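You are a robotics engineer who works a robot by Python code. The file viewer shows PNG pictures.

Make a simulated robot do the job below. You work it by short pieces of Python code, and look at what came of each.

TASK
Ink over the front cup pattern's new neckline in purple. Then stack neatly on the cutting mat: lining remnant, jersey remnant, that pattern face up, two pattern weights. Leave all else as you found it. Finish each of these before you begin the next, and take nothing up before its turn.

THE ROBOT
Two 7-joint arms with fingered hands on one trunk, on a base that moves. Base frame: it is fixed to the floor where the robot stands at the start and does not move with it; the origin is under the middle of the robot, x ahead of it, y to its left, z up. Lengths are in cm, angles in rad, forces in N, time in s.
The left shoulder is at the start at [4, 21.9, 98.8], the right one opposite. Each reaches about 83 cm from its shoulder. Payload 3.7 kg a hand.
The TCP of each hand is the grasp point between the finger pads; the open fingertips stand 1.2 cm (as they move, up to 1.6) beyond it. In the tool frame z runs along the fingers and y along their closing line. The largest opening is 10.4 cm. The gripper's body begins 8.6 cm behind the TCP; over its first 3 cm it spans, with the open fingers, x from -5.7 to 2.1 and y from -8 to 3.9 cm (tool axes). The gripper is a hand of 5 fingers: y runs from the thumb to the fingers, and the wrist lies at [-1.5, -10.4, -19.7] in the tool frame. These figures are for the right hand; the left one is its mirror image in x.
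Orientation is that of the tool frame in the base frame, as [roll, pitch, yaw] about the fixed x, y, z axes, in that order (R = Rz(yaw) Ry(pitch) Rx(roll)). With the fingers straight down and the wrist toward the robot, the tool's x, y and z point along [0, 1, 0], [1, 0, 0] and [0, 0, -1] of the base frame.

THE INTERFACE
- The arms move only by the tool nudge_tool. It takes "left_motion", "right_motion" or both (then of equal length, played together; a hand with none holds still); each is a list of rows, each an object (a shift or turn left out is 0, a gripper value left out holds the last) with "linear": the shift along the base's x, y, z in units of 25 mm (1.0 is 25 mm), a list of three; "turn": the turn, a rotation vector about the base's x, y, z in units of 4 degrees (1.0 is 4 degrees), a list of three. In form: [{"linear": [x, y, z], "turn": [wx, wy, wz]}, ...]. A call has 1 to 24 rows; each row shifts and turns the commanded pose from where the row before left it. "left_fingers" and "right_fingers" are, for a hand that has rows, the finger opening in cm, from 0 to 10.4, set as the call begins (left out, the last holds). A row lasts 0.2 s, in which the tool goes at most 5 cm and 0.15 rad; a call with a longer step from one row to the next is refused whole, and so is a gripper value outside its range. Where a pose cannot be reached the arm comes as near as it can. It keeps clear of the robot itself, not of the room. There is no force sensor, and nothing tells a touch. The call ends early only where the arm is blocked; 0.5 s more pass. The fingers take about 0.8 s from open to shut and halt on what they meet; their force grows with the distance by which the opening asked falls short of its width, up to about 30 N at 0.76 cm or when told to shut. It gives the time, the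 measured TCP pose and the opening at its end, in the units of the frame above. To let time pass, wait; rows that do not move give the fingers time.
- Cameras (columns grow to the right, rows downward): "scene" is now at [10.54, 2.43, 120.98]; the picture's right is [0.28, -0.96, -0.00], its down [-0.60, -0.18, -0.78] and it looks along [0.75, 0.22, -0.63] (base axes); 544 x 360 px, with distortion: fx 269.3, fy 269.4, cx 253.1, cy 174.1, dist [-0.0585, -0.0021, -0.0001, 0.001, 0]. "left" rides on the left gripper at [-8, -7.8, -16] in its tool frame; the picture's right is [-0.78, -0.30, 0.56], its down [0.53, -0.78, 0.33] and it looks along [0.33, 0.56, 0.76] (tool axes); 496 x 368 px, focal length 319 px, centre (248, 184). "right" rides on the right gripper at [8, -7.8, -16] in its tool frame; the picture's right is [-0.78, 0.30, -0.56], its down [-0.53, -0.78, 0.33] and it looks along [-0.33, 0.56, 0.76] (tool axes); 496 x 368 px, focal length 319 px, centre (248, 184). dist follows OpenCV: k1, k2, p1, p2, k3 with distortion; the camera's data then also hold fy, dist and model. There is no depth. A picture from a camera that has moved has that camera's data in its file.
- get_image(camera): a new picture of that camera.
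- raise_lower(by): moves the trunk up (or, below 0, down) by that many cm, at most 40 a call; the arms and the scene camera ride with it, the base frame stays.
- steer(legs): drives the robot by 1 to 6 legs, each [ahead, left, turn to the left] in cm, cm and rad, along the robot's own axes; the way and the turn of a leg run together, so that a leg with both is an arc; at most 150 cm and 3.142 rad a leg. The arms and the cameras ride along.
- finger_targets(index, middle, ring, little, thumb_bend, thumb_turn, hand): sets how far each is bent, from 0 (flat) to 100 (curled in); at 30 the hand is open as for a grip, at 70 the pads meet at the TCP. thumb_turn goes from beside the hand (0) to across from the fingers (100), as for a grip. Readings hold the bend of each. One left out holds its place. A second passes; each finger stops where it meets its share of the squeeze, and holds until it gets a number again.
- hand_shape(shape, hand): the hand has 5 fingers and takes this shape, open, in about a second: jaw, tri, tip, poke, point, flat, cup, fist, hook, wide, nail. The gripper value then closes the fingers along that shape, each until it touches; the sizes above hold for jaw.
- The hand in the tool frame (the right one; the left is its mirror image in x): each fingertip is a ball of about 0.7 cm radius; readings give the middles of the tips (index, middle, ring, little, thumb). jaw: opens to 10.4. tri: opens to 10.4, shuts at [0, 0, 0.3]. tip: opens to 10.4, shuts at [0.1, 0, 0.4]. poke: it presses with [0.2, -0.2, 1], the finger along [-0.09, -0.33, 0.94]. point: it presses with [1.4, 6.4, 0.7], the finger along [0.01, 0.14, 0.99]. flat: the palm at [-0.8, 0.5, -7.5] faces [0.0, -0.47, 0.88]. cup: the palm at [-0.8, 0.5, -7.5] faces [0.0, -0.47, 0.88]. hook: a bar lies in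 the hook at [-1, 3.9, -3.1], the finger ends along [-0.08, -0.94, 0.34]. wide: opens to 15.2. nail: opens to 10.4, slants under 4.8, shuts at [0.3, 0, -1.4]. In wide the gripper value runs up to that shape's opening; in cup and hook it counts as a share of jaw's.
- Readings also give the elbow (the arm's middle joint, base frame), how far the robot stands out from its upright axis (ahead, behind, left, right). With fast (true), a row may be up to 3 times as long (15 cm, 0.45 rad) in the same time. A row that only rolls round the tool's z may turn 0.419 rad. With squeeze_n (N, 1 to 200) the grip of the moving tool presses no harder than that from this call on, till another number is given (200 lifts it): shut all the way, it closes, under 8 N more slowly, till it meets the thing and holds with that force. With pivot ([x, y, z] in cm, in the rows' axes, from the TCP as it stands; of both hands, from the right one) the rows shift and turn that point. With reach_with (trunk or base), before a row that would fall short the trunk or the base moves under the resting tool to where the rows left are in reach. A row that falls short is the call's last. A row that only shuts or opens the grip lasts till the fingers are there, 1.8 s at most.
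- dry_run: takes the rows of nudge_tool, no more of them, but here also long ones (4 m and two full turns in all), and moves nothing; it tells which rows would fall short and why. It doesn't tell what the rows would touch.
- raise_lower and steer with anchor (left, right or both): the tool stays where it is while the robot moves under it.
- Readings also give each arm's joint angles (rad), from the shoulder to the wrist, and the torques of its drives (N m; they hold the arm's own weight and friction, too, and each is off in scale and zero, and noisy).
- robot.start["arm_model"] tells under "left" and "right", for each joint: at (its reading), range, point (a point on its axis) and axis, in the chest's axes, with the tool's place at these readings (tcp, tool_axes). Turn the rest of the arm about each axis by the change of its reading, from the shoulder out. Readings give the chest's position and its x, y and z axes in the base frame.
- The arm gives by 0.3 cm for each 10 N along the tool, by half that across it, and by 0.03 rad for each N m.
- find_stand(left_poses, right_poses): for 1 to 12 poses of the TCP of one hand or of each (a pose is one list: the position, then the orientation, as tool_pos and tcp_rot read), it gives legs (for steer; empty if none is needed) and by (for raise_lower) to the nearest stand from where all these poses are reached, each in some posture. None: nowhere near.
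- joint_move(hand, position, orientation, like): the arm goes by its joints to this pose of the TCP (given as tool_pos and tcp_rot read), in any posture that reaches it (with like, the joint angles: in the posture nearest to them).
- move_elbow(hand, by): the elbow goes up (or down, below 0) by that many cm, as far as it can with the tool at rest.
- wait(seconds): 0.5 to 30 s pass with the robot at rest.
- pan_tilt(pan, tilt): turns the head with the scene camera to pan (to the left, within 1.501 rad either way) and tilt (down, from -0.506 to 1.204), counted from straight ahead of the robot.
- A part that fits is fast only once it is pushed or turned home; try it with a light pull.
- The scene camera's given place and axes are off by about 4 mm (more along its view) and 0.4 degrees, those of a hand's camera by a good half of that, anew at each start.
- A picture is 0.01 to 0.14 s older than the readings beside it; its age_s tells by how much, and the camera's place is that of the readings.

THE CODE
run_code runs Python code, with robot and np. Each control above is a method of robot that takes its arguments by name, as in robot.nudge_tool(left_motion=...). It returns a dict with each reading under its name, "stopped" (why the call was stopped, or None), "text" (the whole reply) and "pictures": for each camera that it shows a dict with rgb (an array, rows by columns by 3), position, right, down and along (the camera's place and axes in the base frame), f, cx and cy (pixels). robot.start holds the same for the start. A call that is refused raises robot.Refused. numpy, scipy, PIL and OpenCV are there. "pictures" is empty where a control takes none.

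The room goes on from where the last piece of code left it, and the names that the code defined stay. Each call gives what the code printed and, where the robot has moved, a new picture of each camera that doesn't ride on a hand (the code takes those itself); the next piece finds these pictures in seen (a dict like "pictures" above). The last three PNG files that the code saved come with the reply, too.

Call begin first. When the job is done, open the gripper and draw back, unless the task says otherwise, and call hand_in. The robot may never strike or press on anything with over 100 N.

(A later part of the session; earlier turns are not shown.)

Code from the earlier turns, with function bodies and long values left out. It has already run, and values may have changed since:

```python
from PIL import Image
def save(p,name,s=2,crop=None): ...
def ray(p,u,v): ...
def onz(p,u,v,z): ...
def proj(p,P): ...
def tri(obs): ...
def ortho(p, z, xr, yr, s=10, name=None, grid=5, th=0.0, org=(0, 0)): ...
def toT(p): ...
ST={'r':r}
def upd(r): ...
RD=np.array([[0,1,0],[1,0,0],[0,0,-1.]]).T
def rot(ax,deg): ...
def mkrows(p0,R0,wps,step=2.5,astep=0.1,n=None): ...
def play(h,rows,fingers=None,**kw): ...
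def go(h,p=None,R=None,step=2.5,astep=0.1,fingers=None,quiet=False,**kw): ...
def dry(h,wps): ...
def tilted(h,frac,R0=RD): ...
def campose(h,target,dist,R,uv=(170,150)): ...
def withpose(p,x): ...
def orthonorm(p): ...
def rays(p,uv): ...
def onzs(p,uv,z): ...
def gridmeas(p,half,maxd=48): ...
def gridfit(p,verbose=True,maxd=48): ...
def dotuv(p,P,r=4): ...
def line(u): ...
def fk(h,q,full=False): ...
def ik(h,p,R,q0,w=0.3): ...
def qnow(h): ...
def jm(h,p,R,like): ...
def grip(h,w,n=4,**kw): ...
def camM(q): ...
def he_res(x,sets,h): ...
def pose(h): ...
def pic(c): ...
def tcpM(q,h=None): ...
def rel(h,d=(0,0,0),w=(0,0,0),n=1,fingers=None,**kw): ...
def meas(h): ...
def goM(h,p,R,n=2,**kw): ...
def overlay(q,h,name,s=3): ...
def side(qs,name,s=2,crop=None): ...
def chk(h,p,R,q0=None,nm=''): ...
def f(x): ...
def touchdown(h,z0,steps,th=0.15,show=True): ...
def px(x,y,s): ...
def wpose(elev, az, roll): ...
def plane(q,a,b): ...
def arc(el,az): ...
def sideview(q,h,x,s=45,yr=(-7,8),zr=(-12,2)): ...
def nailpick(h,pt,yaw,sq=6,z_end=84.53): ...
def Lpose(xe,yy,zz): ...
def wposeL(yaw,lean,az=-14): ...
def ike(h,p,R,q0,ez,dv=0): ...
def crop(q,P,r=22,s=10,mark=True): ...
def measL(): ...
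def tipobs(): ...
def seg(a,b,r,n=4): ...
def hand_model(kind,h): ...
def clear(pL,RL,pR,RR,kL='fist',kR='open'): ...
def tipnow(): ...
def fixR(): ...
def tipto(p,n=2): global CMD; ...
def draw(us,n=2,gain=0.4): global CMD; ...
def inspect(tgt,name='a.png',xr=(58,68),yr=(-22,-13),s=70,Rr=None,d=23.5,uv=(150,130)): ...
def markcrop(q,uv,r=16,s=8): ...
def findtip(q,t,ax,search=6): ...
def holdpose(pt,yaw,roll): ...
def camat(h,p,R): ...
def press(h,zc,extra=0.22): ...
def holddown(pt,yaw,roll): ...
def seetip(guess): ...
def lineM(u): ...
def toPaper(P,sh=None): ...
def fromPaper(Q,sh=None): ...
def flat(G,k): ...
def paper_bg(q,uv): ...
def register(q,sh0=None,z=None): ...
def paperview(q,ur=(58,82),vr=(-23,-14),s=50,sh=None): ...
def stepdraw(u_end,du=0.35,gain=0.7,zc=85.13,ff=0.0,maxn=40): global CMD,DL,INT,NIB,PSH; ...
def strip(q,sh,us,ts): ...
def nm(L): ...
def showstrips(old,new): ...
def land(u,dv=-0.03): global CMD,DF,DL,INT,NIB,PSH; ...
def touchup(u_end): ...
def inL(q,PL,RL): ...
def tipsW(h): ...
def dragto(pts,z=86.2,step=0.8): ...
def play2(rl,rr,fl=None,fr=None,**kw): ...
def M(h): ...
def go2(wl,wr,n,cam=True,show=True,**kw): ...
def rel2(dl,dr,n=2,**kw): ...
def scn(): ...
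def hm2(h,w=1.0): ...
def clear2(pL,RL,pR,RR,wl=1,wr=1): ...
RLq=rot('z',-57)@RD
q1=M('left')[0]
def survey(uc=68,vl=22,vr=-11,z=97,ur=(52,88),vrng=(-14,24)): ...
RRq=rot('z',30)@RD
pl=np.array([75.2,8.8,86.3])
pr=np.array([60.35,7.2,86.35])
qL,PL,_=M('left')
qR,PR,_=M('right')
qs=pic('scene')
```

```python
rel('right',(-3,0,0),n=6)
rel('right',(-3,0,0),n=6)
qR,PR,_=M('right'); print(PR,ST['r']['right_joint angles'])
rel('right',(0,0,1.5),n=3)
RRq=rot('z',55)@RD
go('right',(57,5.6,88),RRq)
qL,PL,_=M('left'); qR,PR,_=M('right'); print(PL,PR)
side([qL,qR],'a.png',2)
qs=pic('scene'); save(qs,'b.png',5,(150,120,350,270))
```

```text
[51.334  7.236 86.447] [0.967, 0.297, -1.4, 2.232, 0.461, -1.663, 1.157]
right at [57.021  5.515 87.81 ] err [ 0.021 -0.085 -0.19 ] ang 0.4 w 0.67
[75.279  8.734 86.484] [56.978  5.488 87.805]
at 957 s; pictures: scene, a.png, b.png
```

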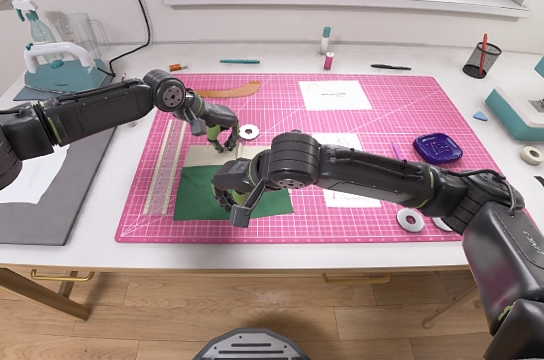

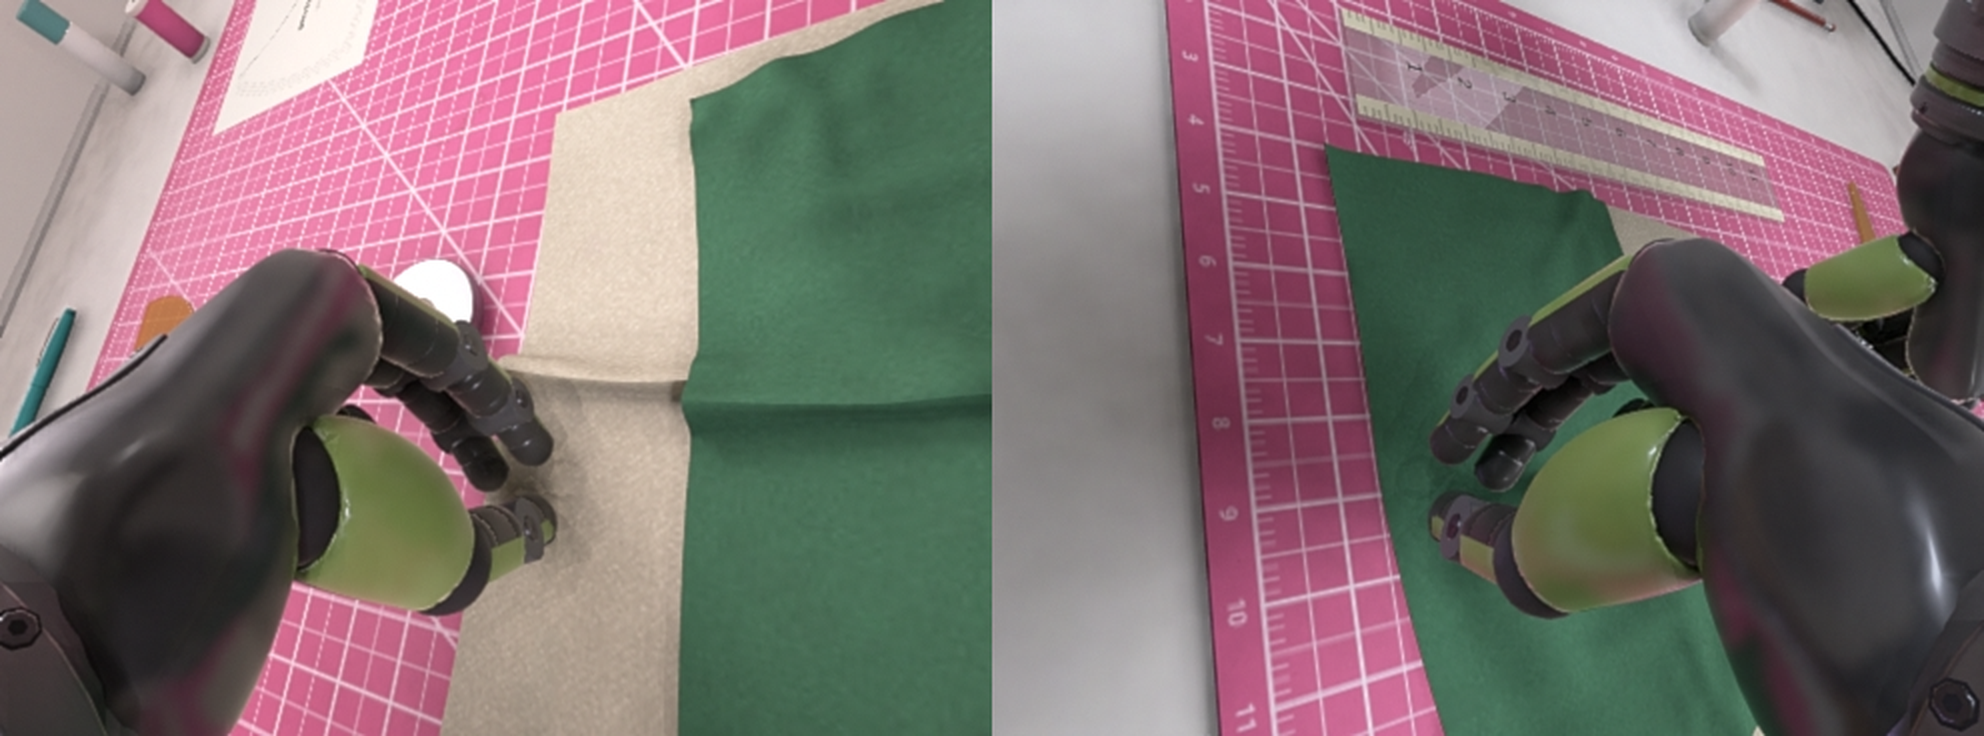

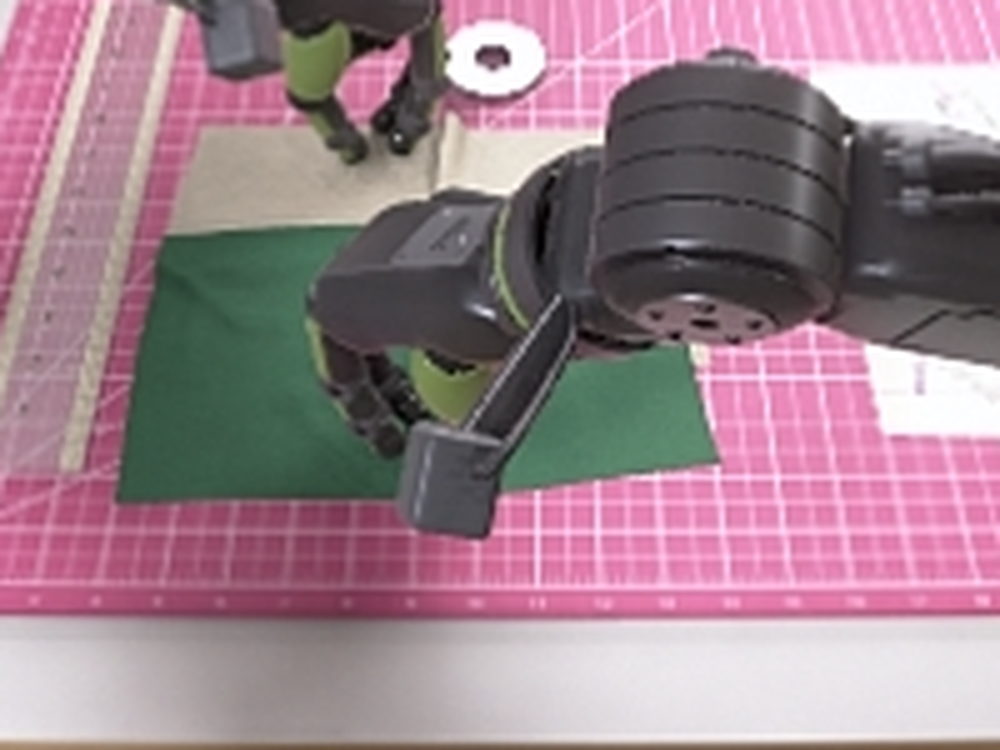

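```python
goM('right',(60.0,4.3,87.2),RRq,step=1.5)
goM('right',(60.0,4.3,86.25),RRq,step=0.4)
rel('right',(-4.3,0,0),n=8)
q1,PR,_=M('right'); print(PR)
rel('right',(-4.3,0,0),n=8)
qL,PL,_=M('left'); qR,PR,_=M('right'); print(PL,PR)
side([qL,qR],'a.png',2)
qs=pic('scene'); save(qs,'b.png',5,(150,120,350,270))
```

```text
M [59.975  4.432 87.203] err [-0.025  0.132  0.003] rot [-0.105  0.201 -0.198]
M [59.941  4.311 86.47 ] err [-0.059  0.011  0.22 ] rot [ 0.069 -0.406  0.292]
[55.643  4.392 86.37 ]
[75.28   8.733 86.479] [51.375  4.229 86.451]
at 963 s; pictures: scene, a.png, b.png
```

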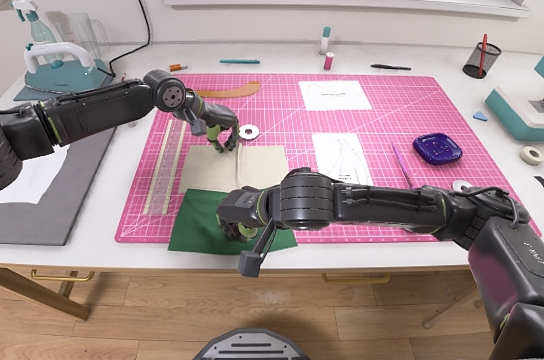

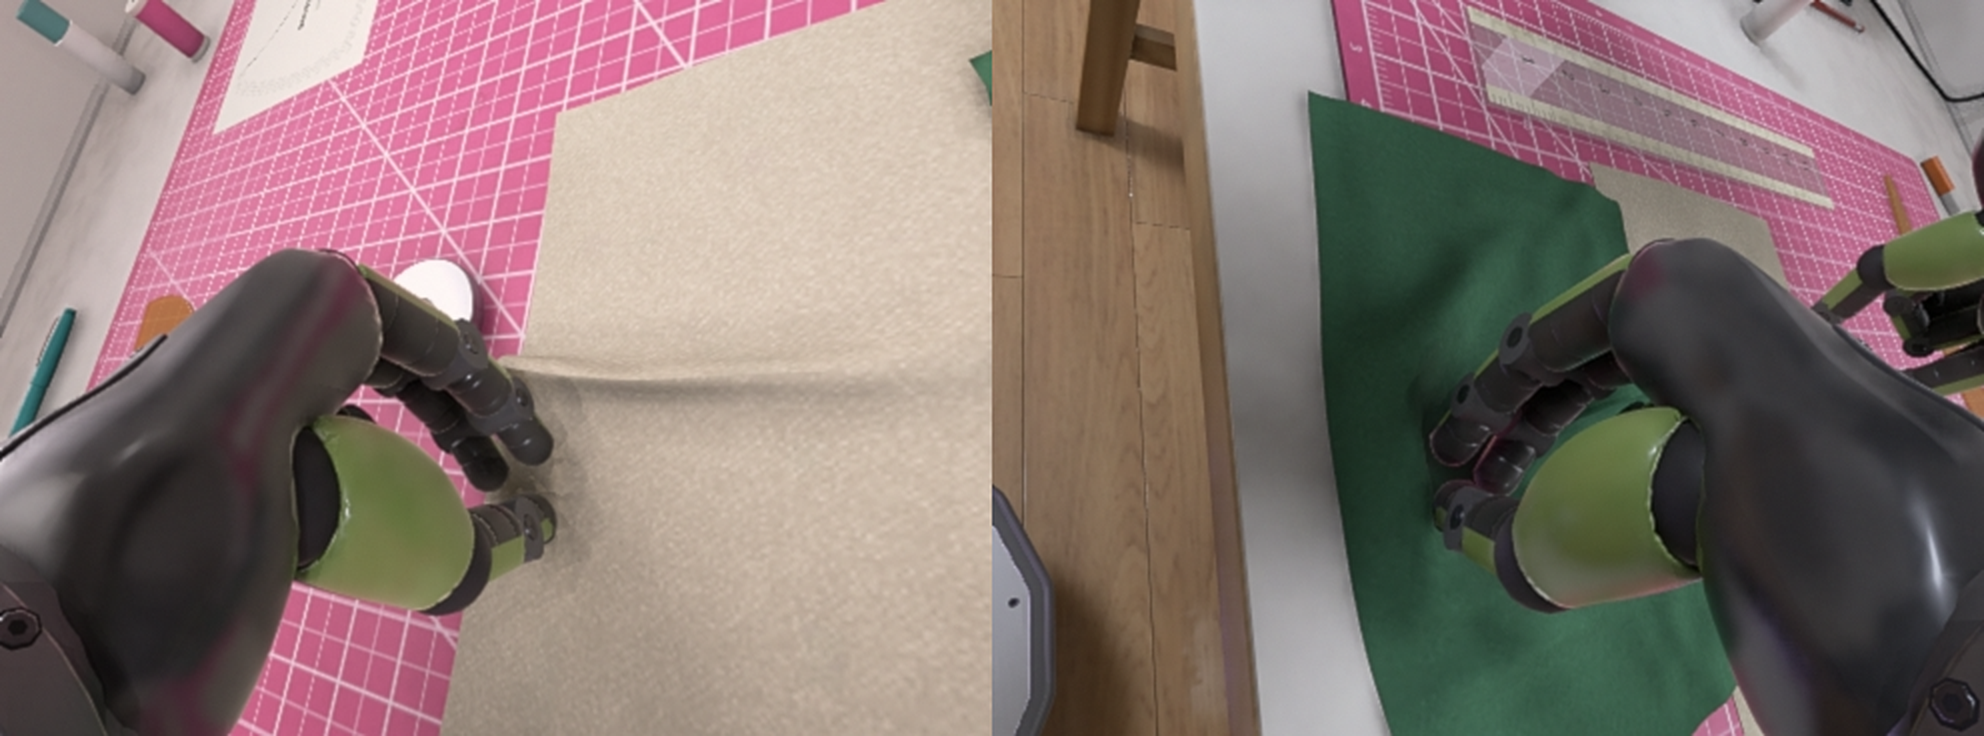

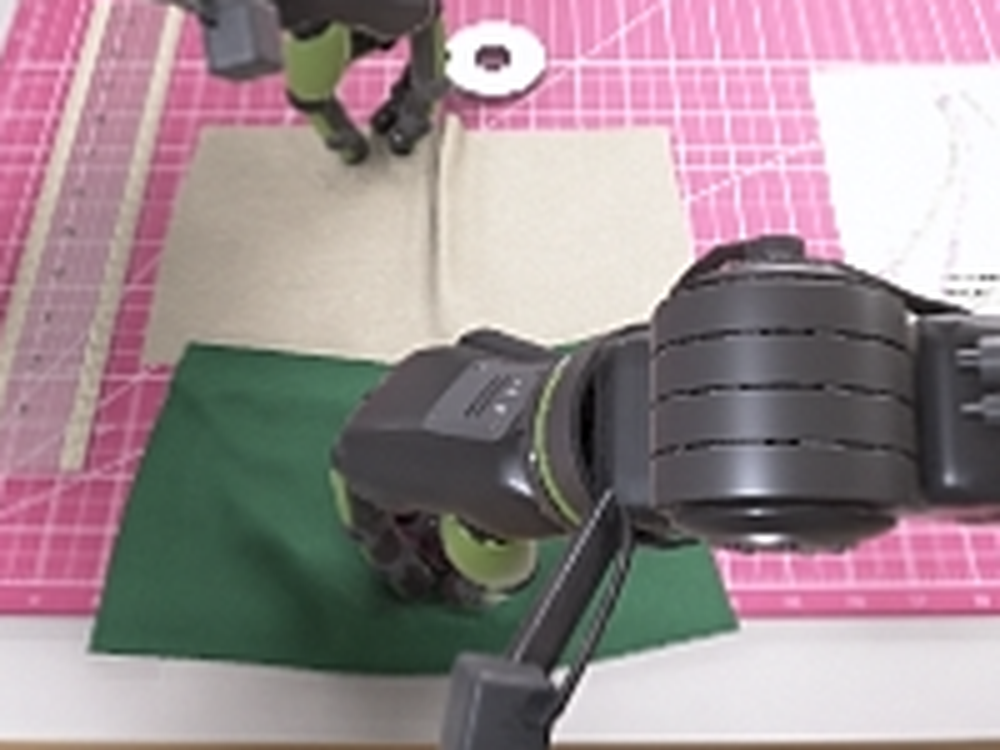

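```python
rel2((0,0,1.2),(0,0,1.2),n=3)
rel2((0,3,3),(2,-3,3),n=3)
qL,qR=survey(uc=60,ur=(44,80))
```

```text
L [63.029 22.065 96.971] e [ 0.029  0.065 -0.029] R [ 63.005 -11.031  96.998] e [ 0.005 -0.031 -0.002]
at 967 s; pictures: scene, a.png, c.png, b.png
```

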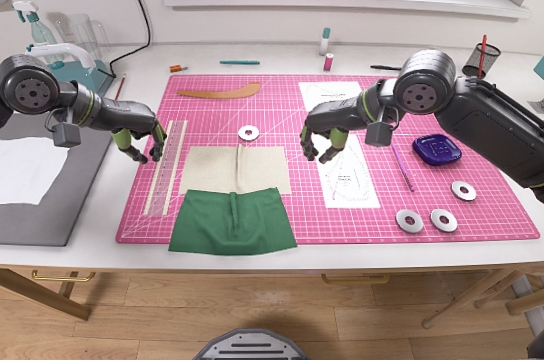

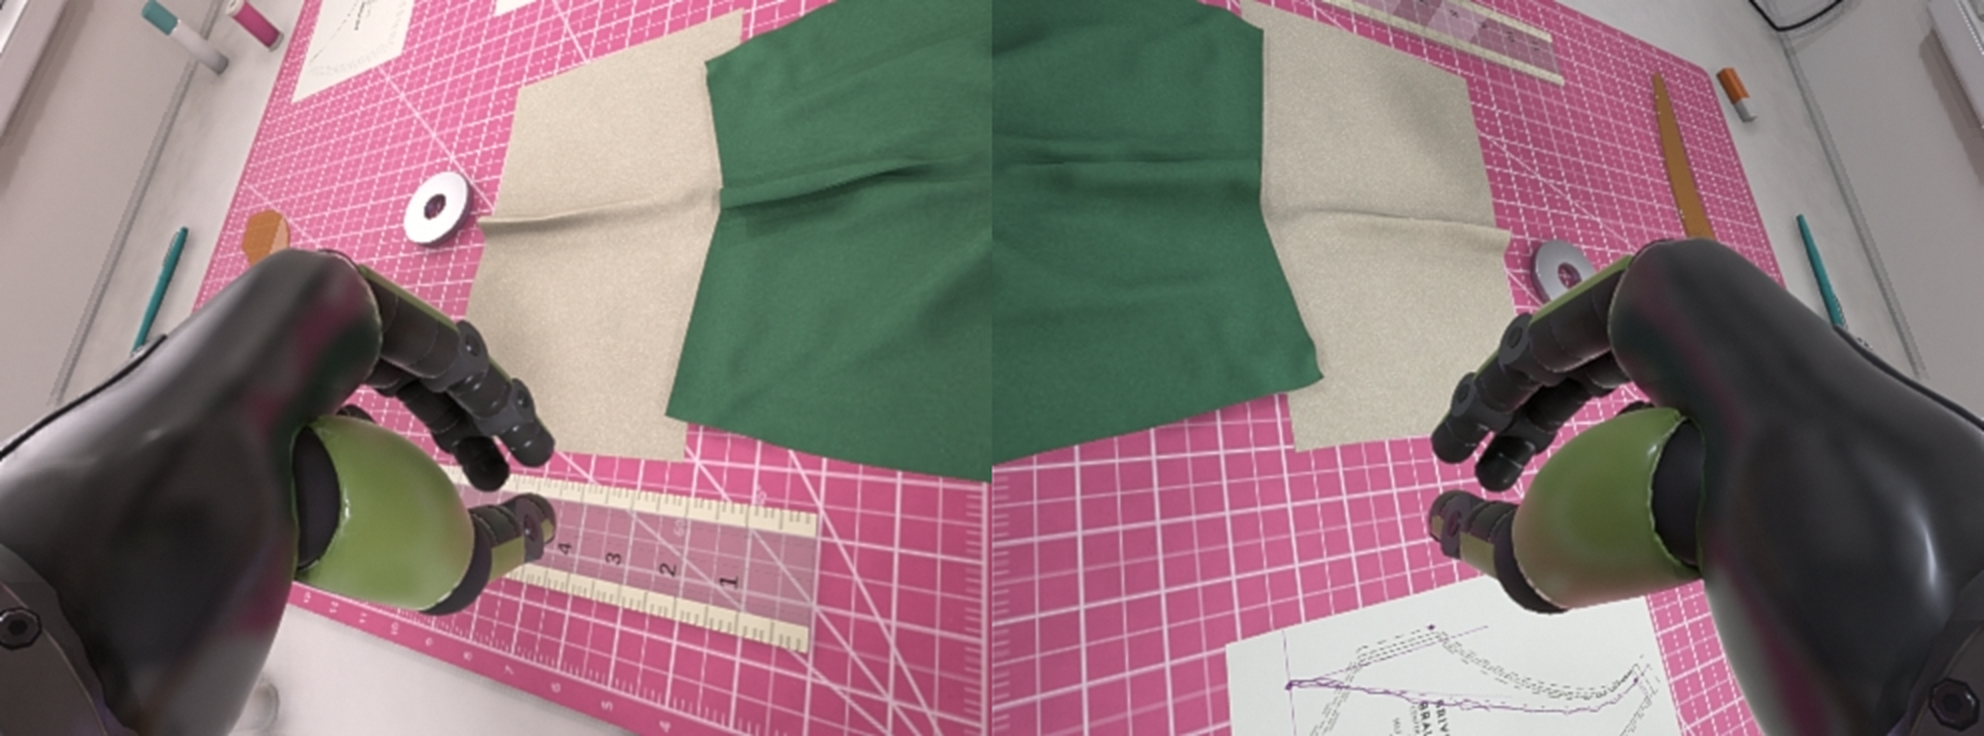

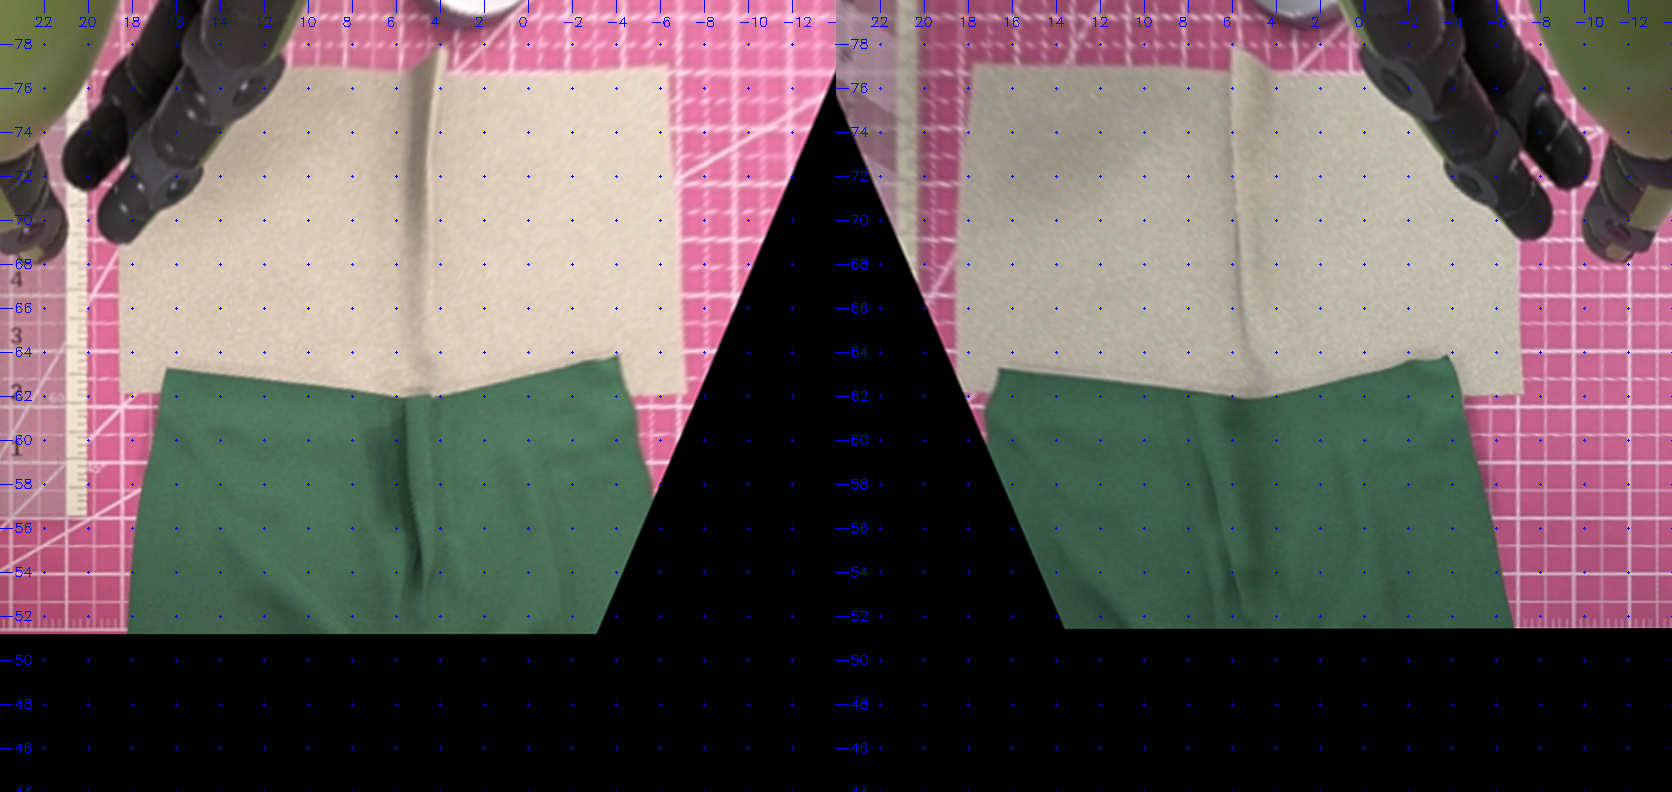

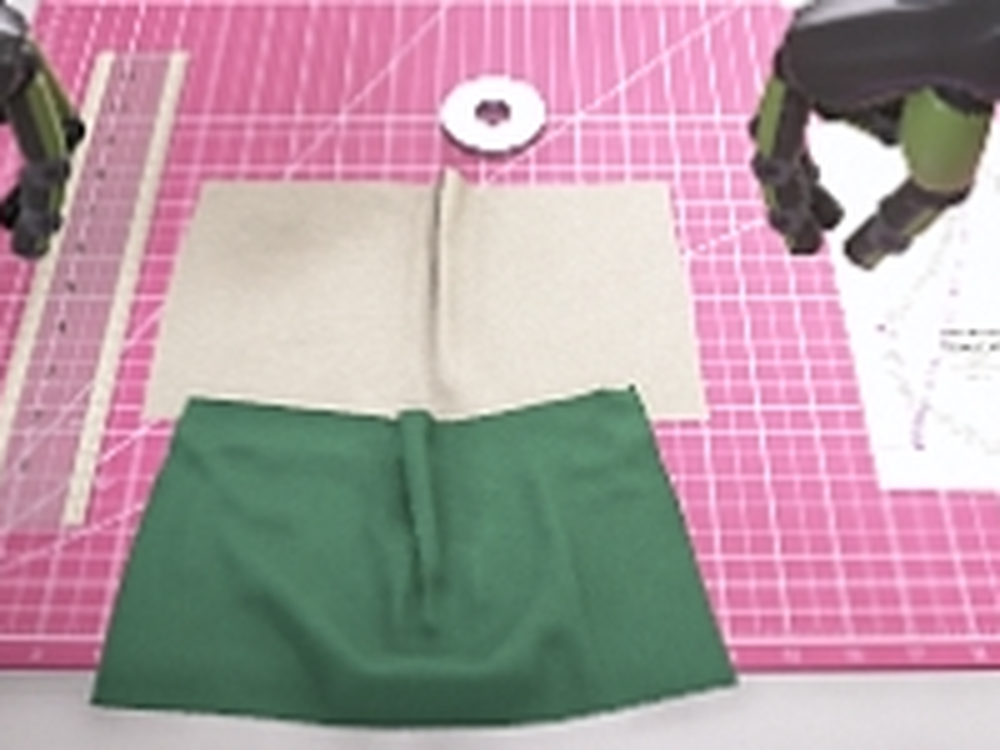

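```python
RL5=rot('z',-50)@RD; RR5=rot('z',50)@RD
def stroke2(pl,pr,dl,dr,z=86.33,n=8,RL=None,RR=None,up=3):
    RL=RL5 if RL is None else RL; RR=RR5 if RR is None else RR
    zl,zr=(z,z) if np.isscalar(z) else z
    go2([((*pl,89),RL)],[((*pr,89),RR)],7,show=False)
    go2([((*pl,87.1),RL)],[((*pr,87.1),RR)],3,show=False)
    go2([((*pl,zl),RL)],[((*pr,zr),RR)],3)
    rel2((*dl,0),(*dr,0),n=n)
    print('end',M('left')[1],M('right')[1])
    rel2((0,0,1),(0,0,1),n=3); rel2((0,0,up-1),(0,0,up-1),n=2)
stroke2((59.3,14.9),(59.6,-3.0),(-2.0,1.9),(-2.4,-2.6))
stroke2((74.3,15.8),(74.3,-4.4),(0,0.85),(0,-1.05))
qL,qR=survey(uc=60,ur=(44,80))
```

```text
L [59.4   14.918 86.483] e [0.1   0.018 0.153] R [59.711 -2.976 86.476] e [0.111 0.024 0.146]
end [57.399 16.873 86.364] [57.29  -5.611 86.456]
L [74.343 15.804 86.497] e [0.043 0.004 0.167] R [74.301 -4.354 86.481] e [0.001 0.046 0.151]
end [74.368 16.623 86.494] [74.329 -5.489 86.468]
L [63.018 22.047 96.972] e [ 0.018  0.047 -0.028] R [ 63.001 -11.136  96.919] e [ 0.001 -0.136 -0.081]
at 989 s; pictures: scene, a.png, c.png, b.png
```

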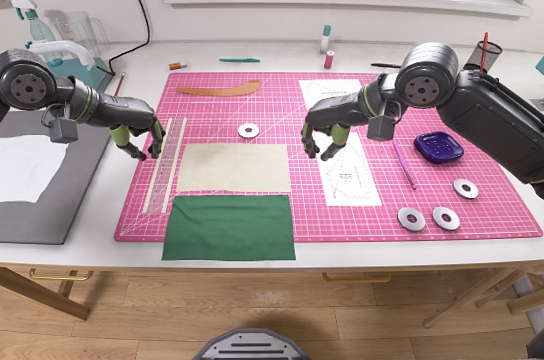

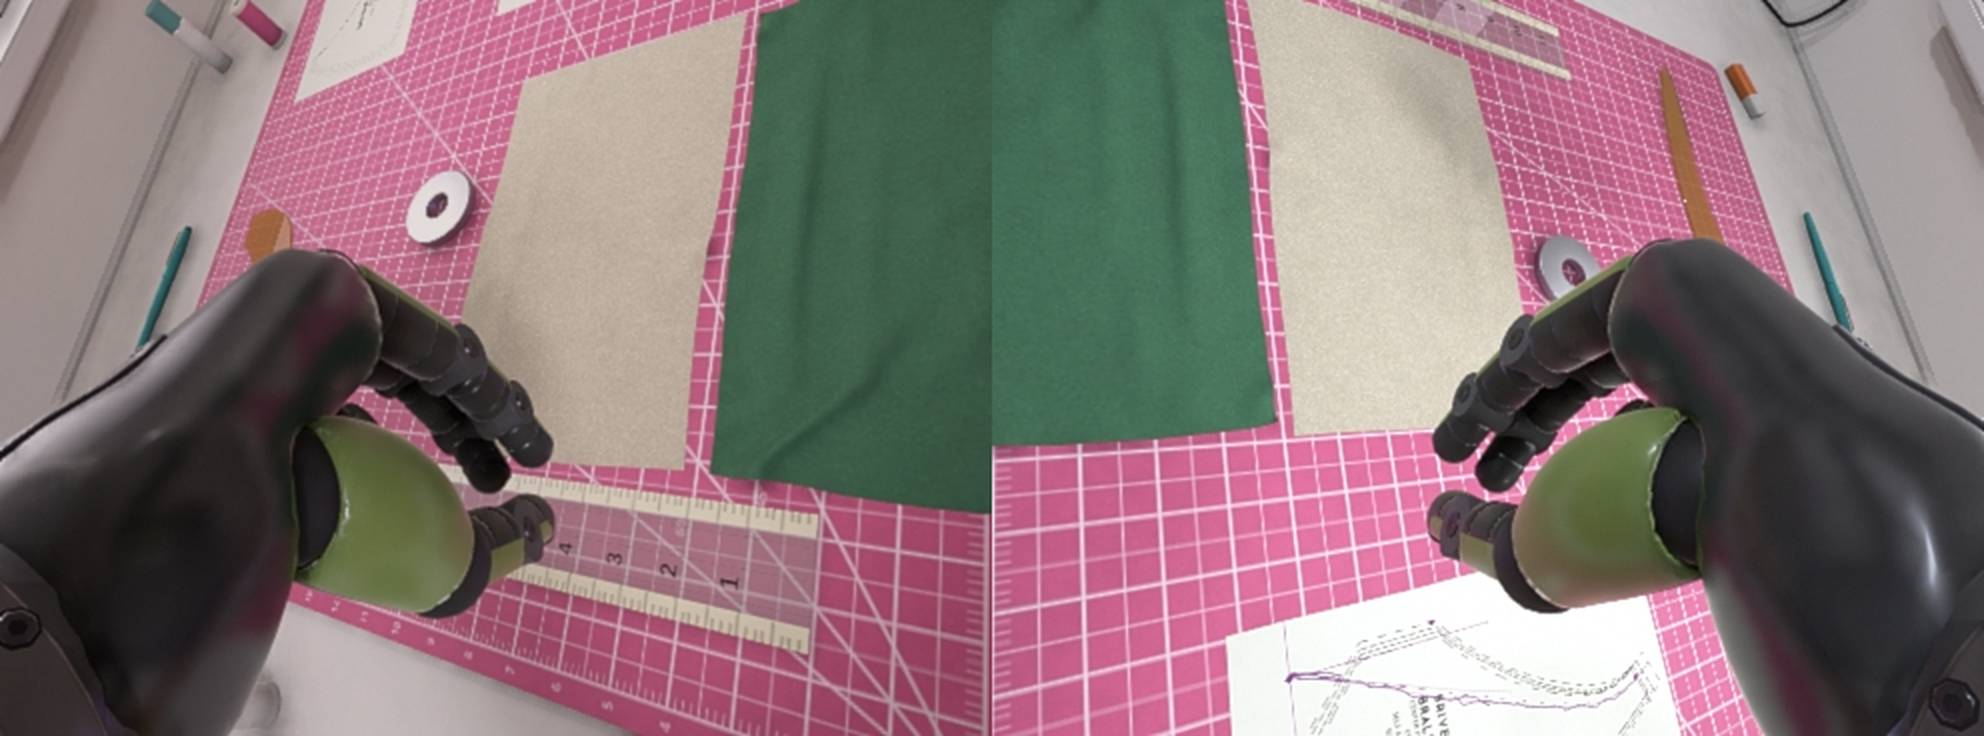

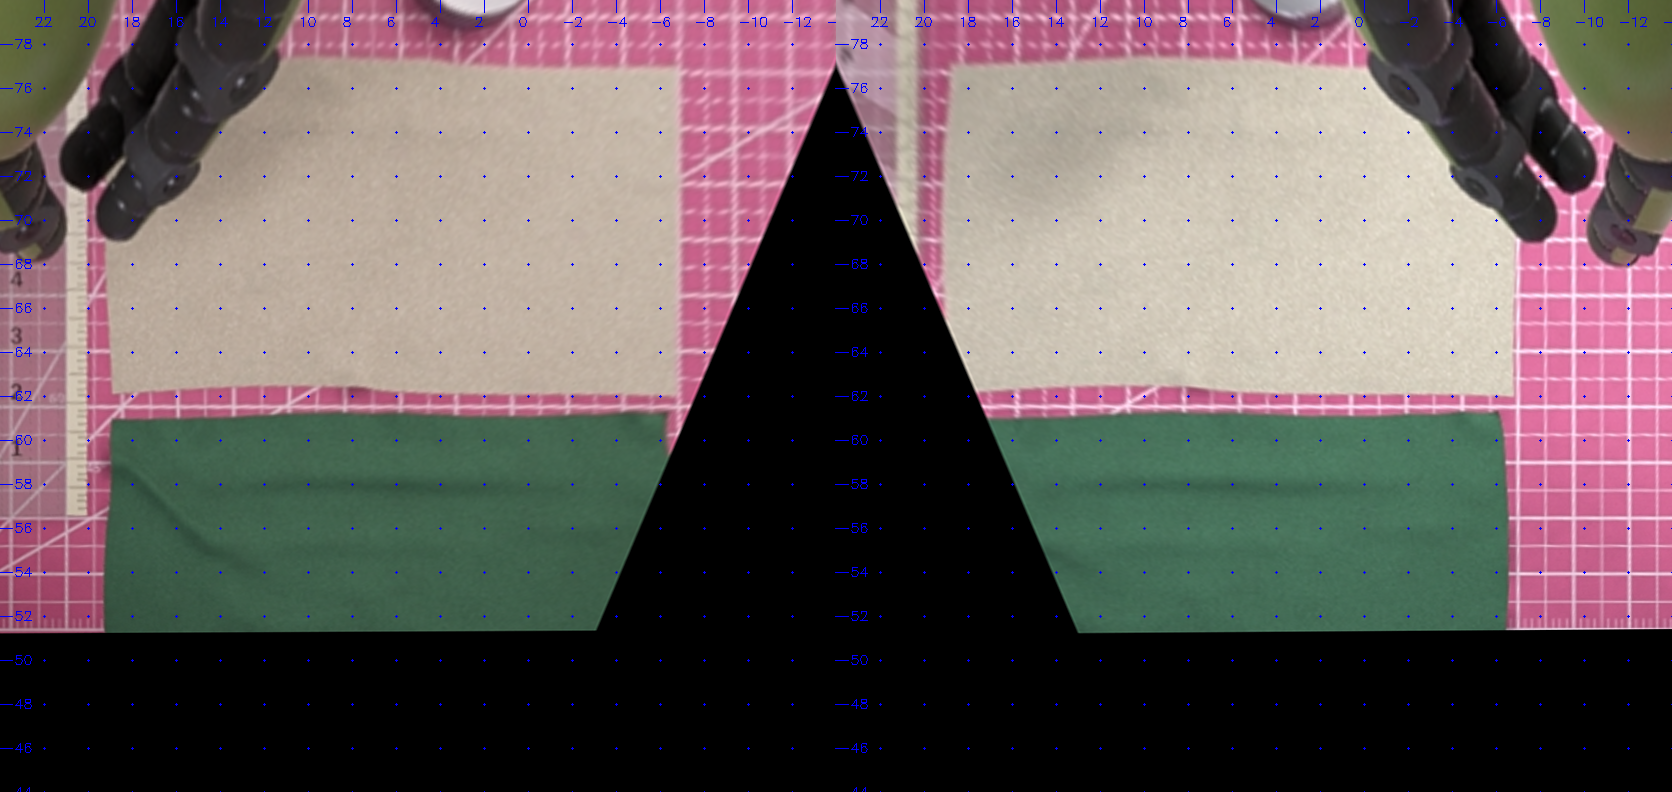

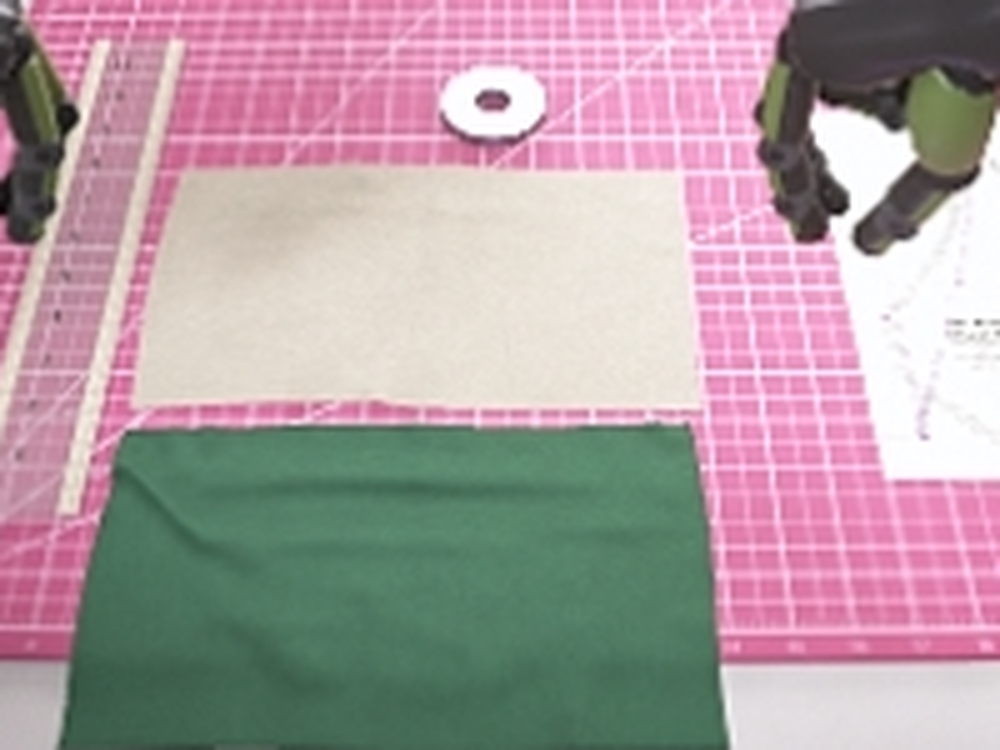

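```python
RL7=rot('z',-72)@RD; RR7=rot('z',72)@RD
for p in ((60.1,16.55,86.4),(62,16.4,101),(76.1,16.4,86.5)): chk('left',p,RL7)
for p in ((60.2,-3.85,86.4),(62,-4,101),(76.1,-4,86.5)): chk('right',p,RR7)
go2([((60.1,16.6,89.5),RL7)],[((60.25,-3.9,89.5),RR7)],8,fl=2.8,fr=2.8)
qL,qR=go2([((60.1,16.6,87.0),RL7)],[((60.25,-3.9,87.0),RR7)],4)
side([qL,qR],'a.png',2)
for h in ('left','right'): print(tipsW(h)[3][[0,1,4]])
a=ortho(qL,85.37,(55,65),(12,22),70,grid=1); b=ortho(qR,85.37,(55,65),(-9,1),70,grid=1)
Image.fromarray(np.hstack([a,b])).save('c.png')
```

```text
left [ 1.38  0.99 -1.62  1.96  1.62 -0.8  -0.38] 0.0 elbow [ 40.5  49.6 111. ]
 left [ 1.64  0.96 -1.45  1.9   1.87 -1.1  -0.34] 0.0 elbow [ 41.6  49.  116.2]
 left [ 1.34  0.6  -1.45  1.18  1.87 -1.02 -0.84] 0.02 elbow [ 48.5  40.5 108.8]
 right [ 1.04  0.74 -1.19  1.95  1.31 -1.07 -0.16] 0.0 elbow [ 43.7 -39.8 102.9]
 right [ 1.32  0.69 -1.04  1.9   1.56 -1.33 -0.1 ] 0.0 elbow [ 47.2 -38.4 109.4]
 right [ 1.17  0.42 -1.11  1.17  1.5  -1.16 -0.67] 0.01 elbow [ 49.8 -30.8 103.9]
L [60.196 16.529 89.54 ] e [ 0.096 -0.071  0.04 ] R [60.162 -3.884 89.581] e [-0.088  0.016  0.081]
L [60.022 16.571 87.037] e [-0.078 -0.029  0.037] R [60.26  -3.948 86.975] e [ 0.01  -0.048 -0.025]
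[[59.919 14.27  86.644]
 [61.555 14.834 86.643]
 [59.351 18.676 86.741]]
[[60.099 -1.71  86.558]
 [61.689 -2.224 86.583]
 [59.542 -6.07  86.715]]
at 992 s; pictures: scene, a.png, c.png
```

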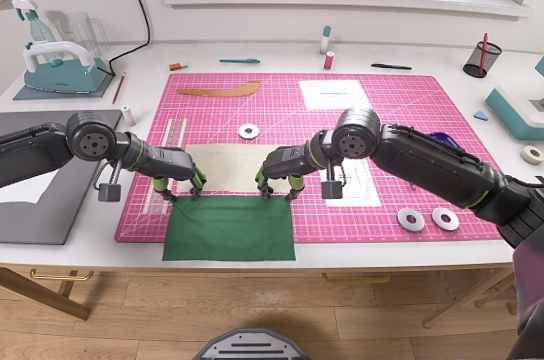

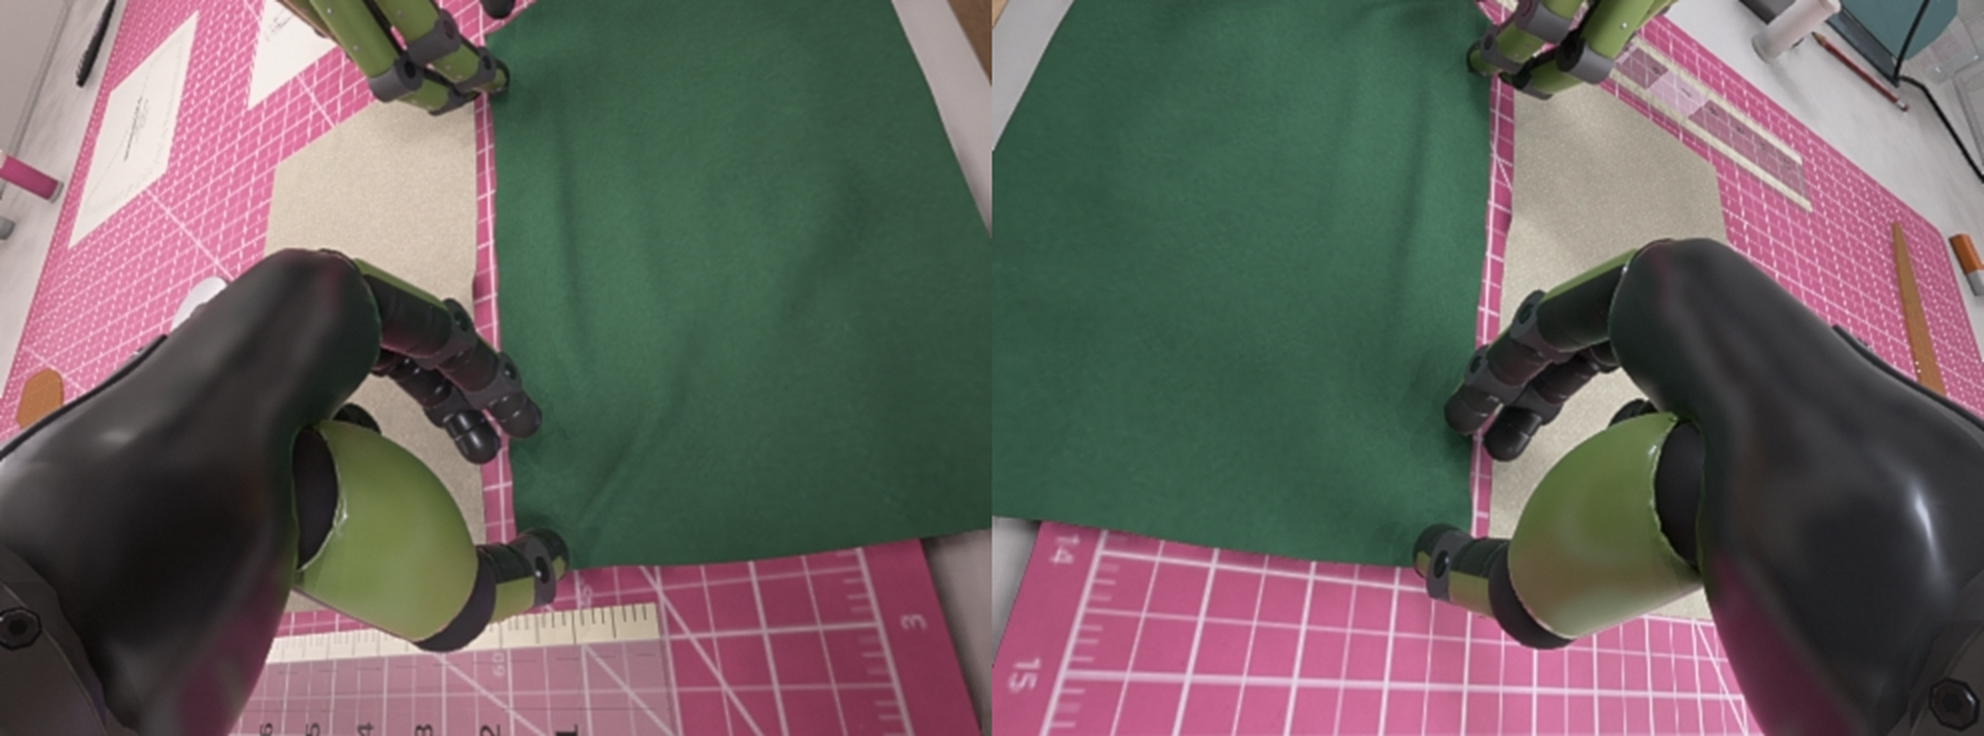

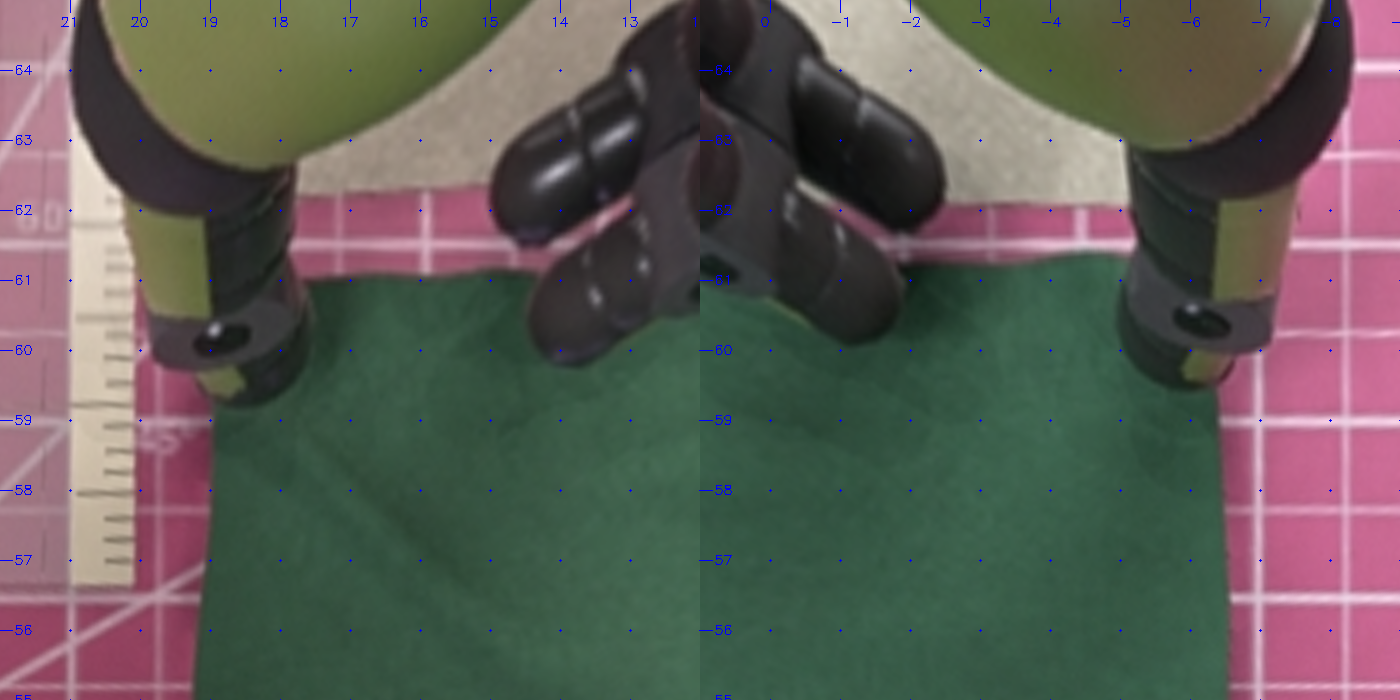

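```python
RL7t=RL7@rot('x',-1.7); RR7t=RR7@rot('x',-1.7)
qL,qR=go2([((60.15,16.5,86.3),RL7t)],[((60.25,-3.88,86.3),RR7t)],3)
for w in (2.1,1.4,0.7,0):
    r=rel2(RL7[:,1]*0.33,RR7[:,1]*0.33,n=2,fl=w,fr=w,squeeze_n=12)
r=rel2((0,0,0),(0,0,0),n=3)
print(r['left_fingertips'],r['right_fingertips'])
qL,PL,_=M('left'); qR,PR,_=M('right'); print(PL,PR)
side([qL,qR],'c.png',2)
rel2((0,0,1),(0,0,1),n=3); rel2((0,0,2),(0,0,2),n=3)
qL,PL,_=M('left'); qR,PR,_=M('right'); print(PL,PR)
side([qL,qR],'a.png',2)
qs=pic('scene'); save(qs,'b.png',5,(150,120,350,270))
```

```text
L [60.172 16.499 86.503] e [ 0.022 -0.001  0.203] R [60.241 -3.867 86.534] e [-0.009  0.013  0.234]
[[-0.94, 0.72, 0.32], [0.86, 0.41, 0.22], [2.59, -0.38, -6.44], [3.66, -0.44, -7.05], [-0.02, -0.34, 0.08]] [[0.78, 0.61, 0.25], [-0.91, 0.23, 0.06], [-2.53, -0.5, -6.53], [-3.75, -0.51, -7.05], [0.12, 0.07, -0.04]]
[60.489 15.221 86.35 ] [60.651 -2.533 86.41 ]
[60.411 15.169 89.381] [60.569 -2.585 89.388]
at 1000 s; pictures: scene, c.png, a.png, b.png
```

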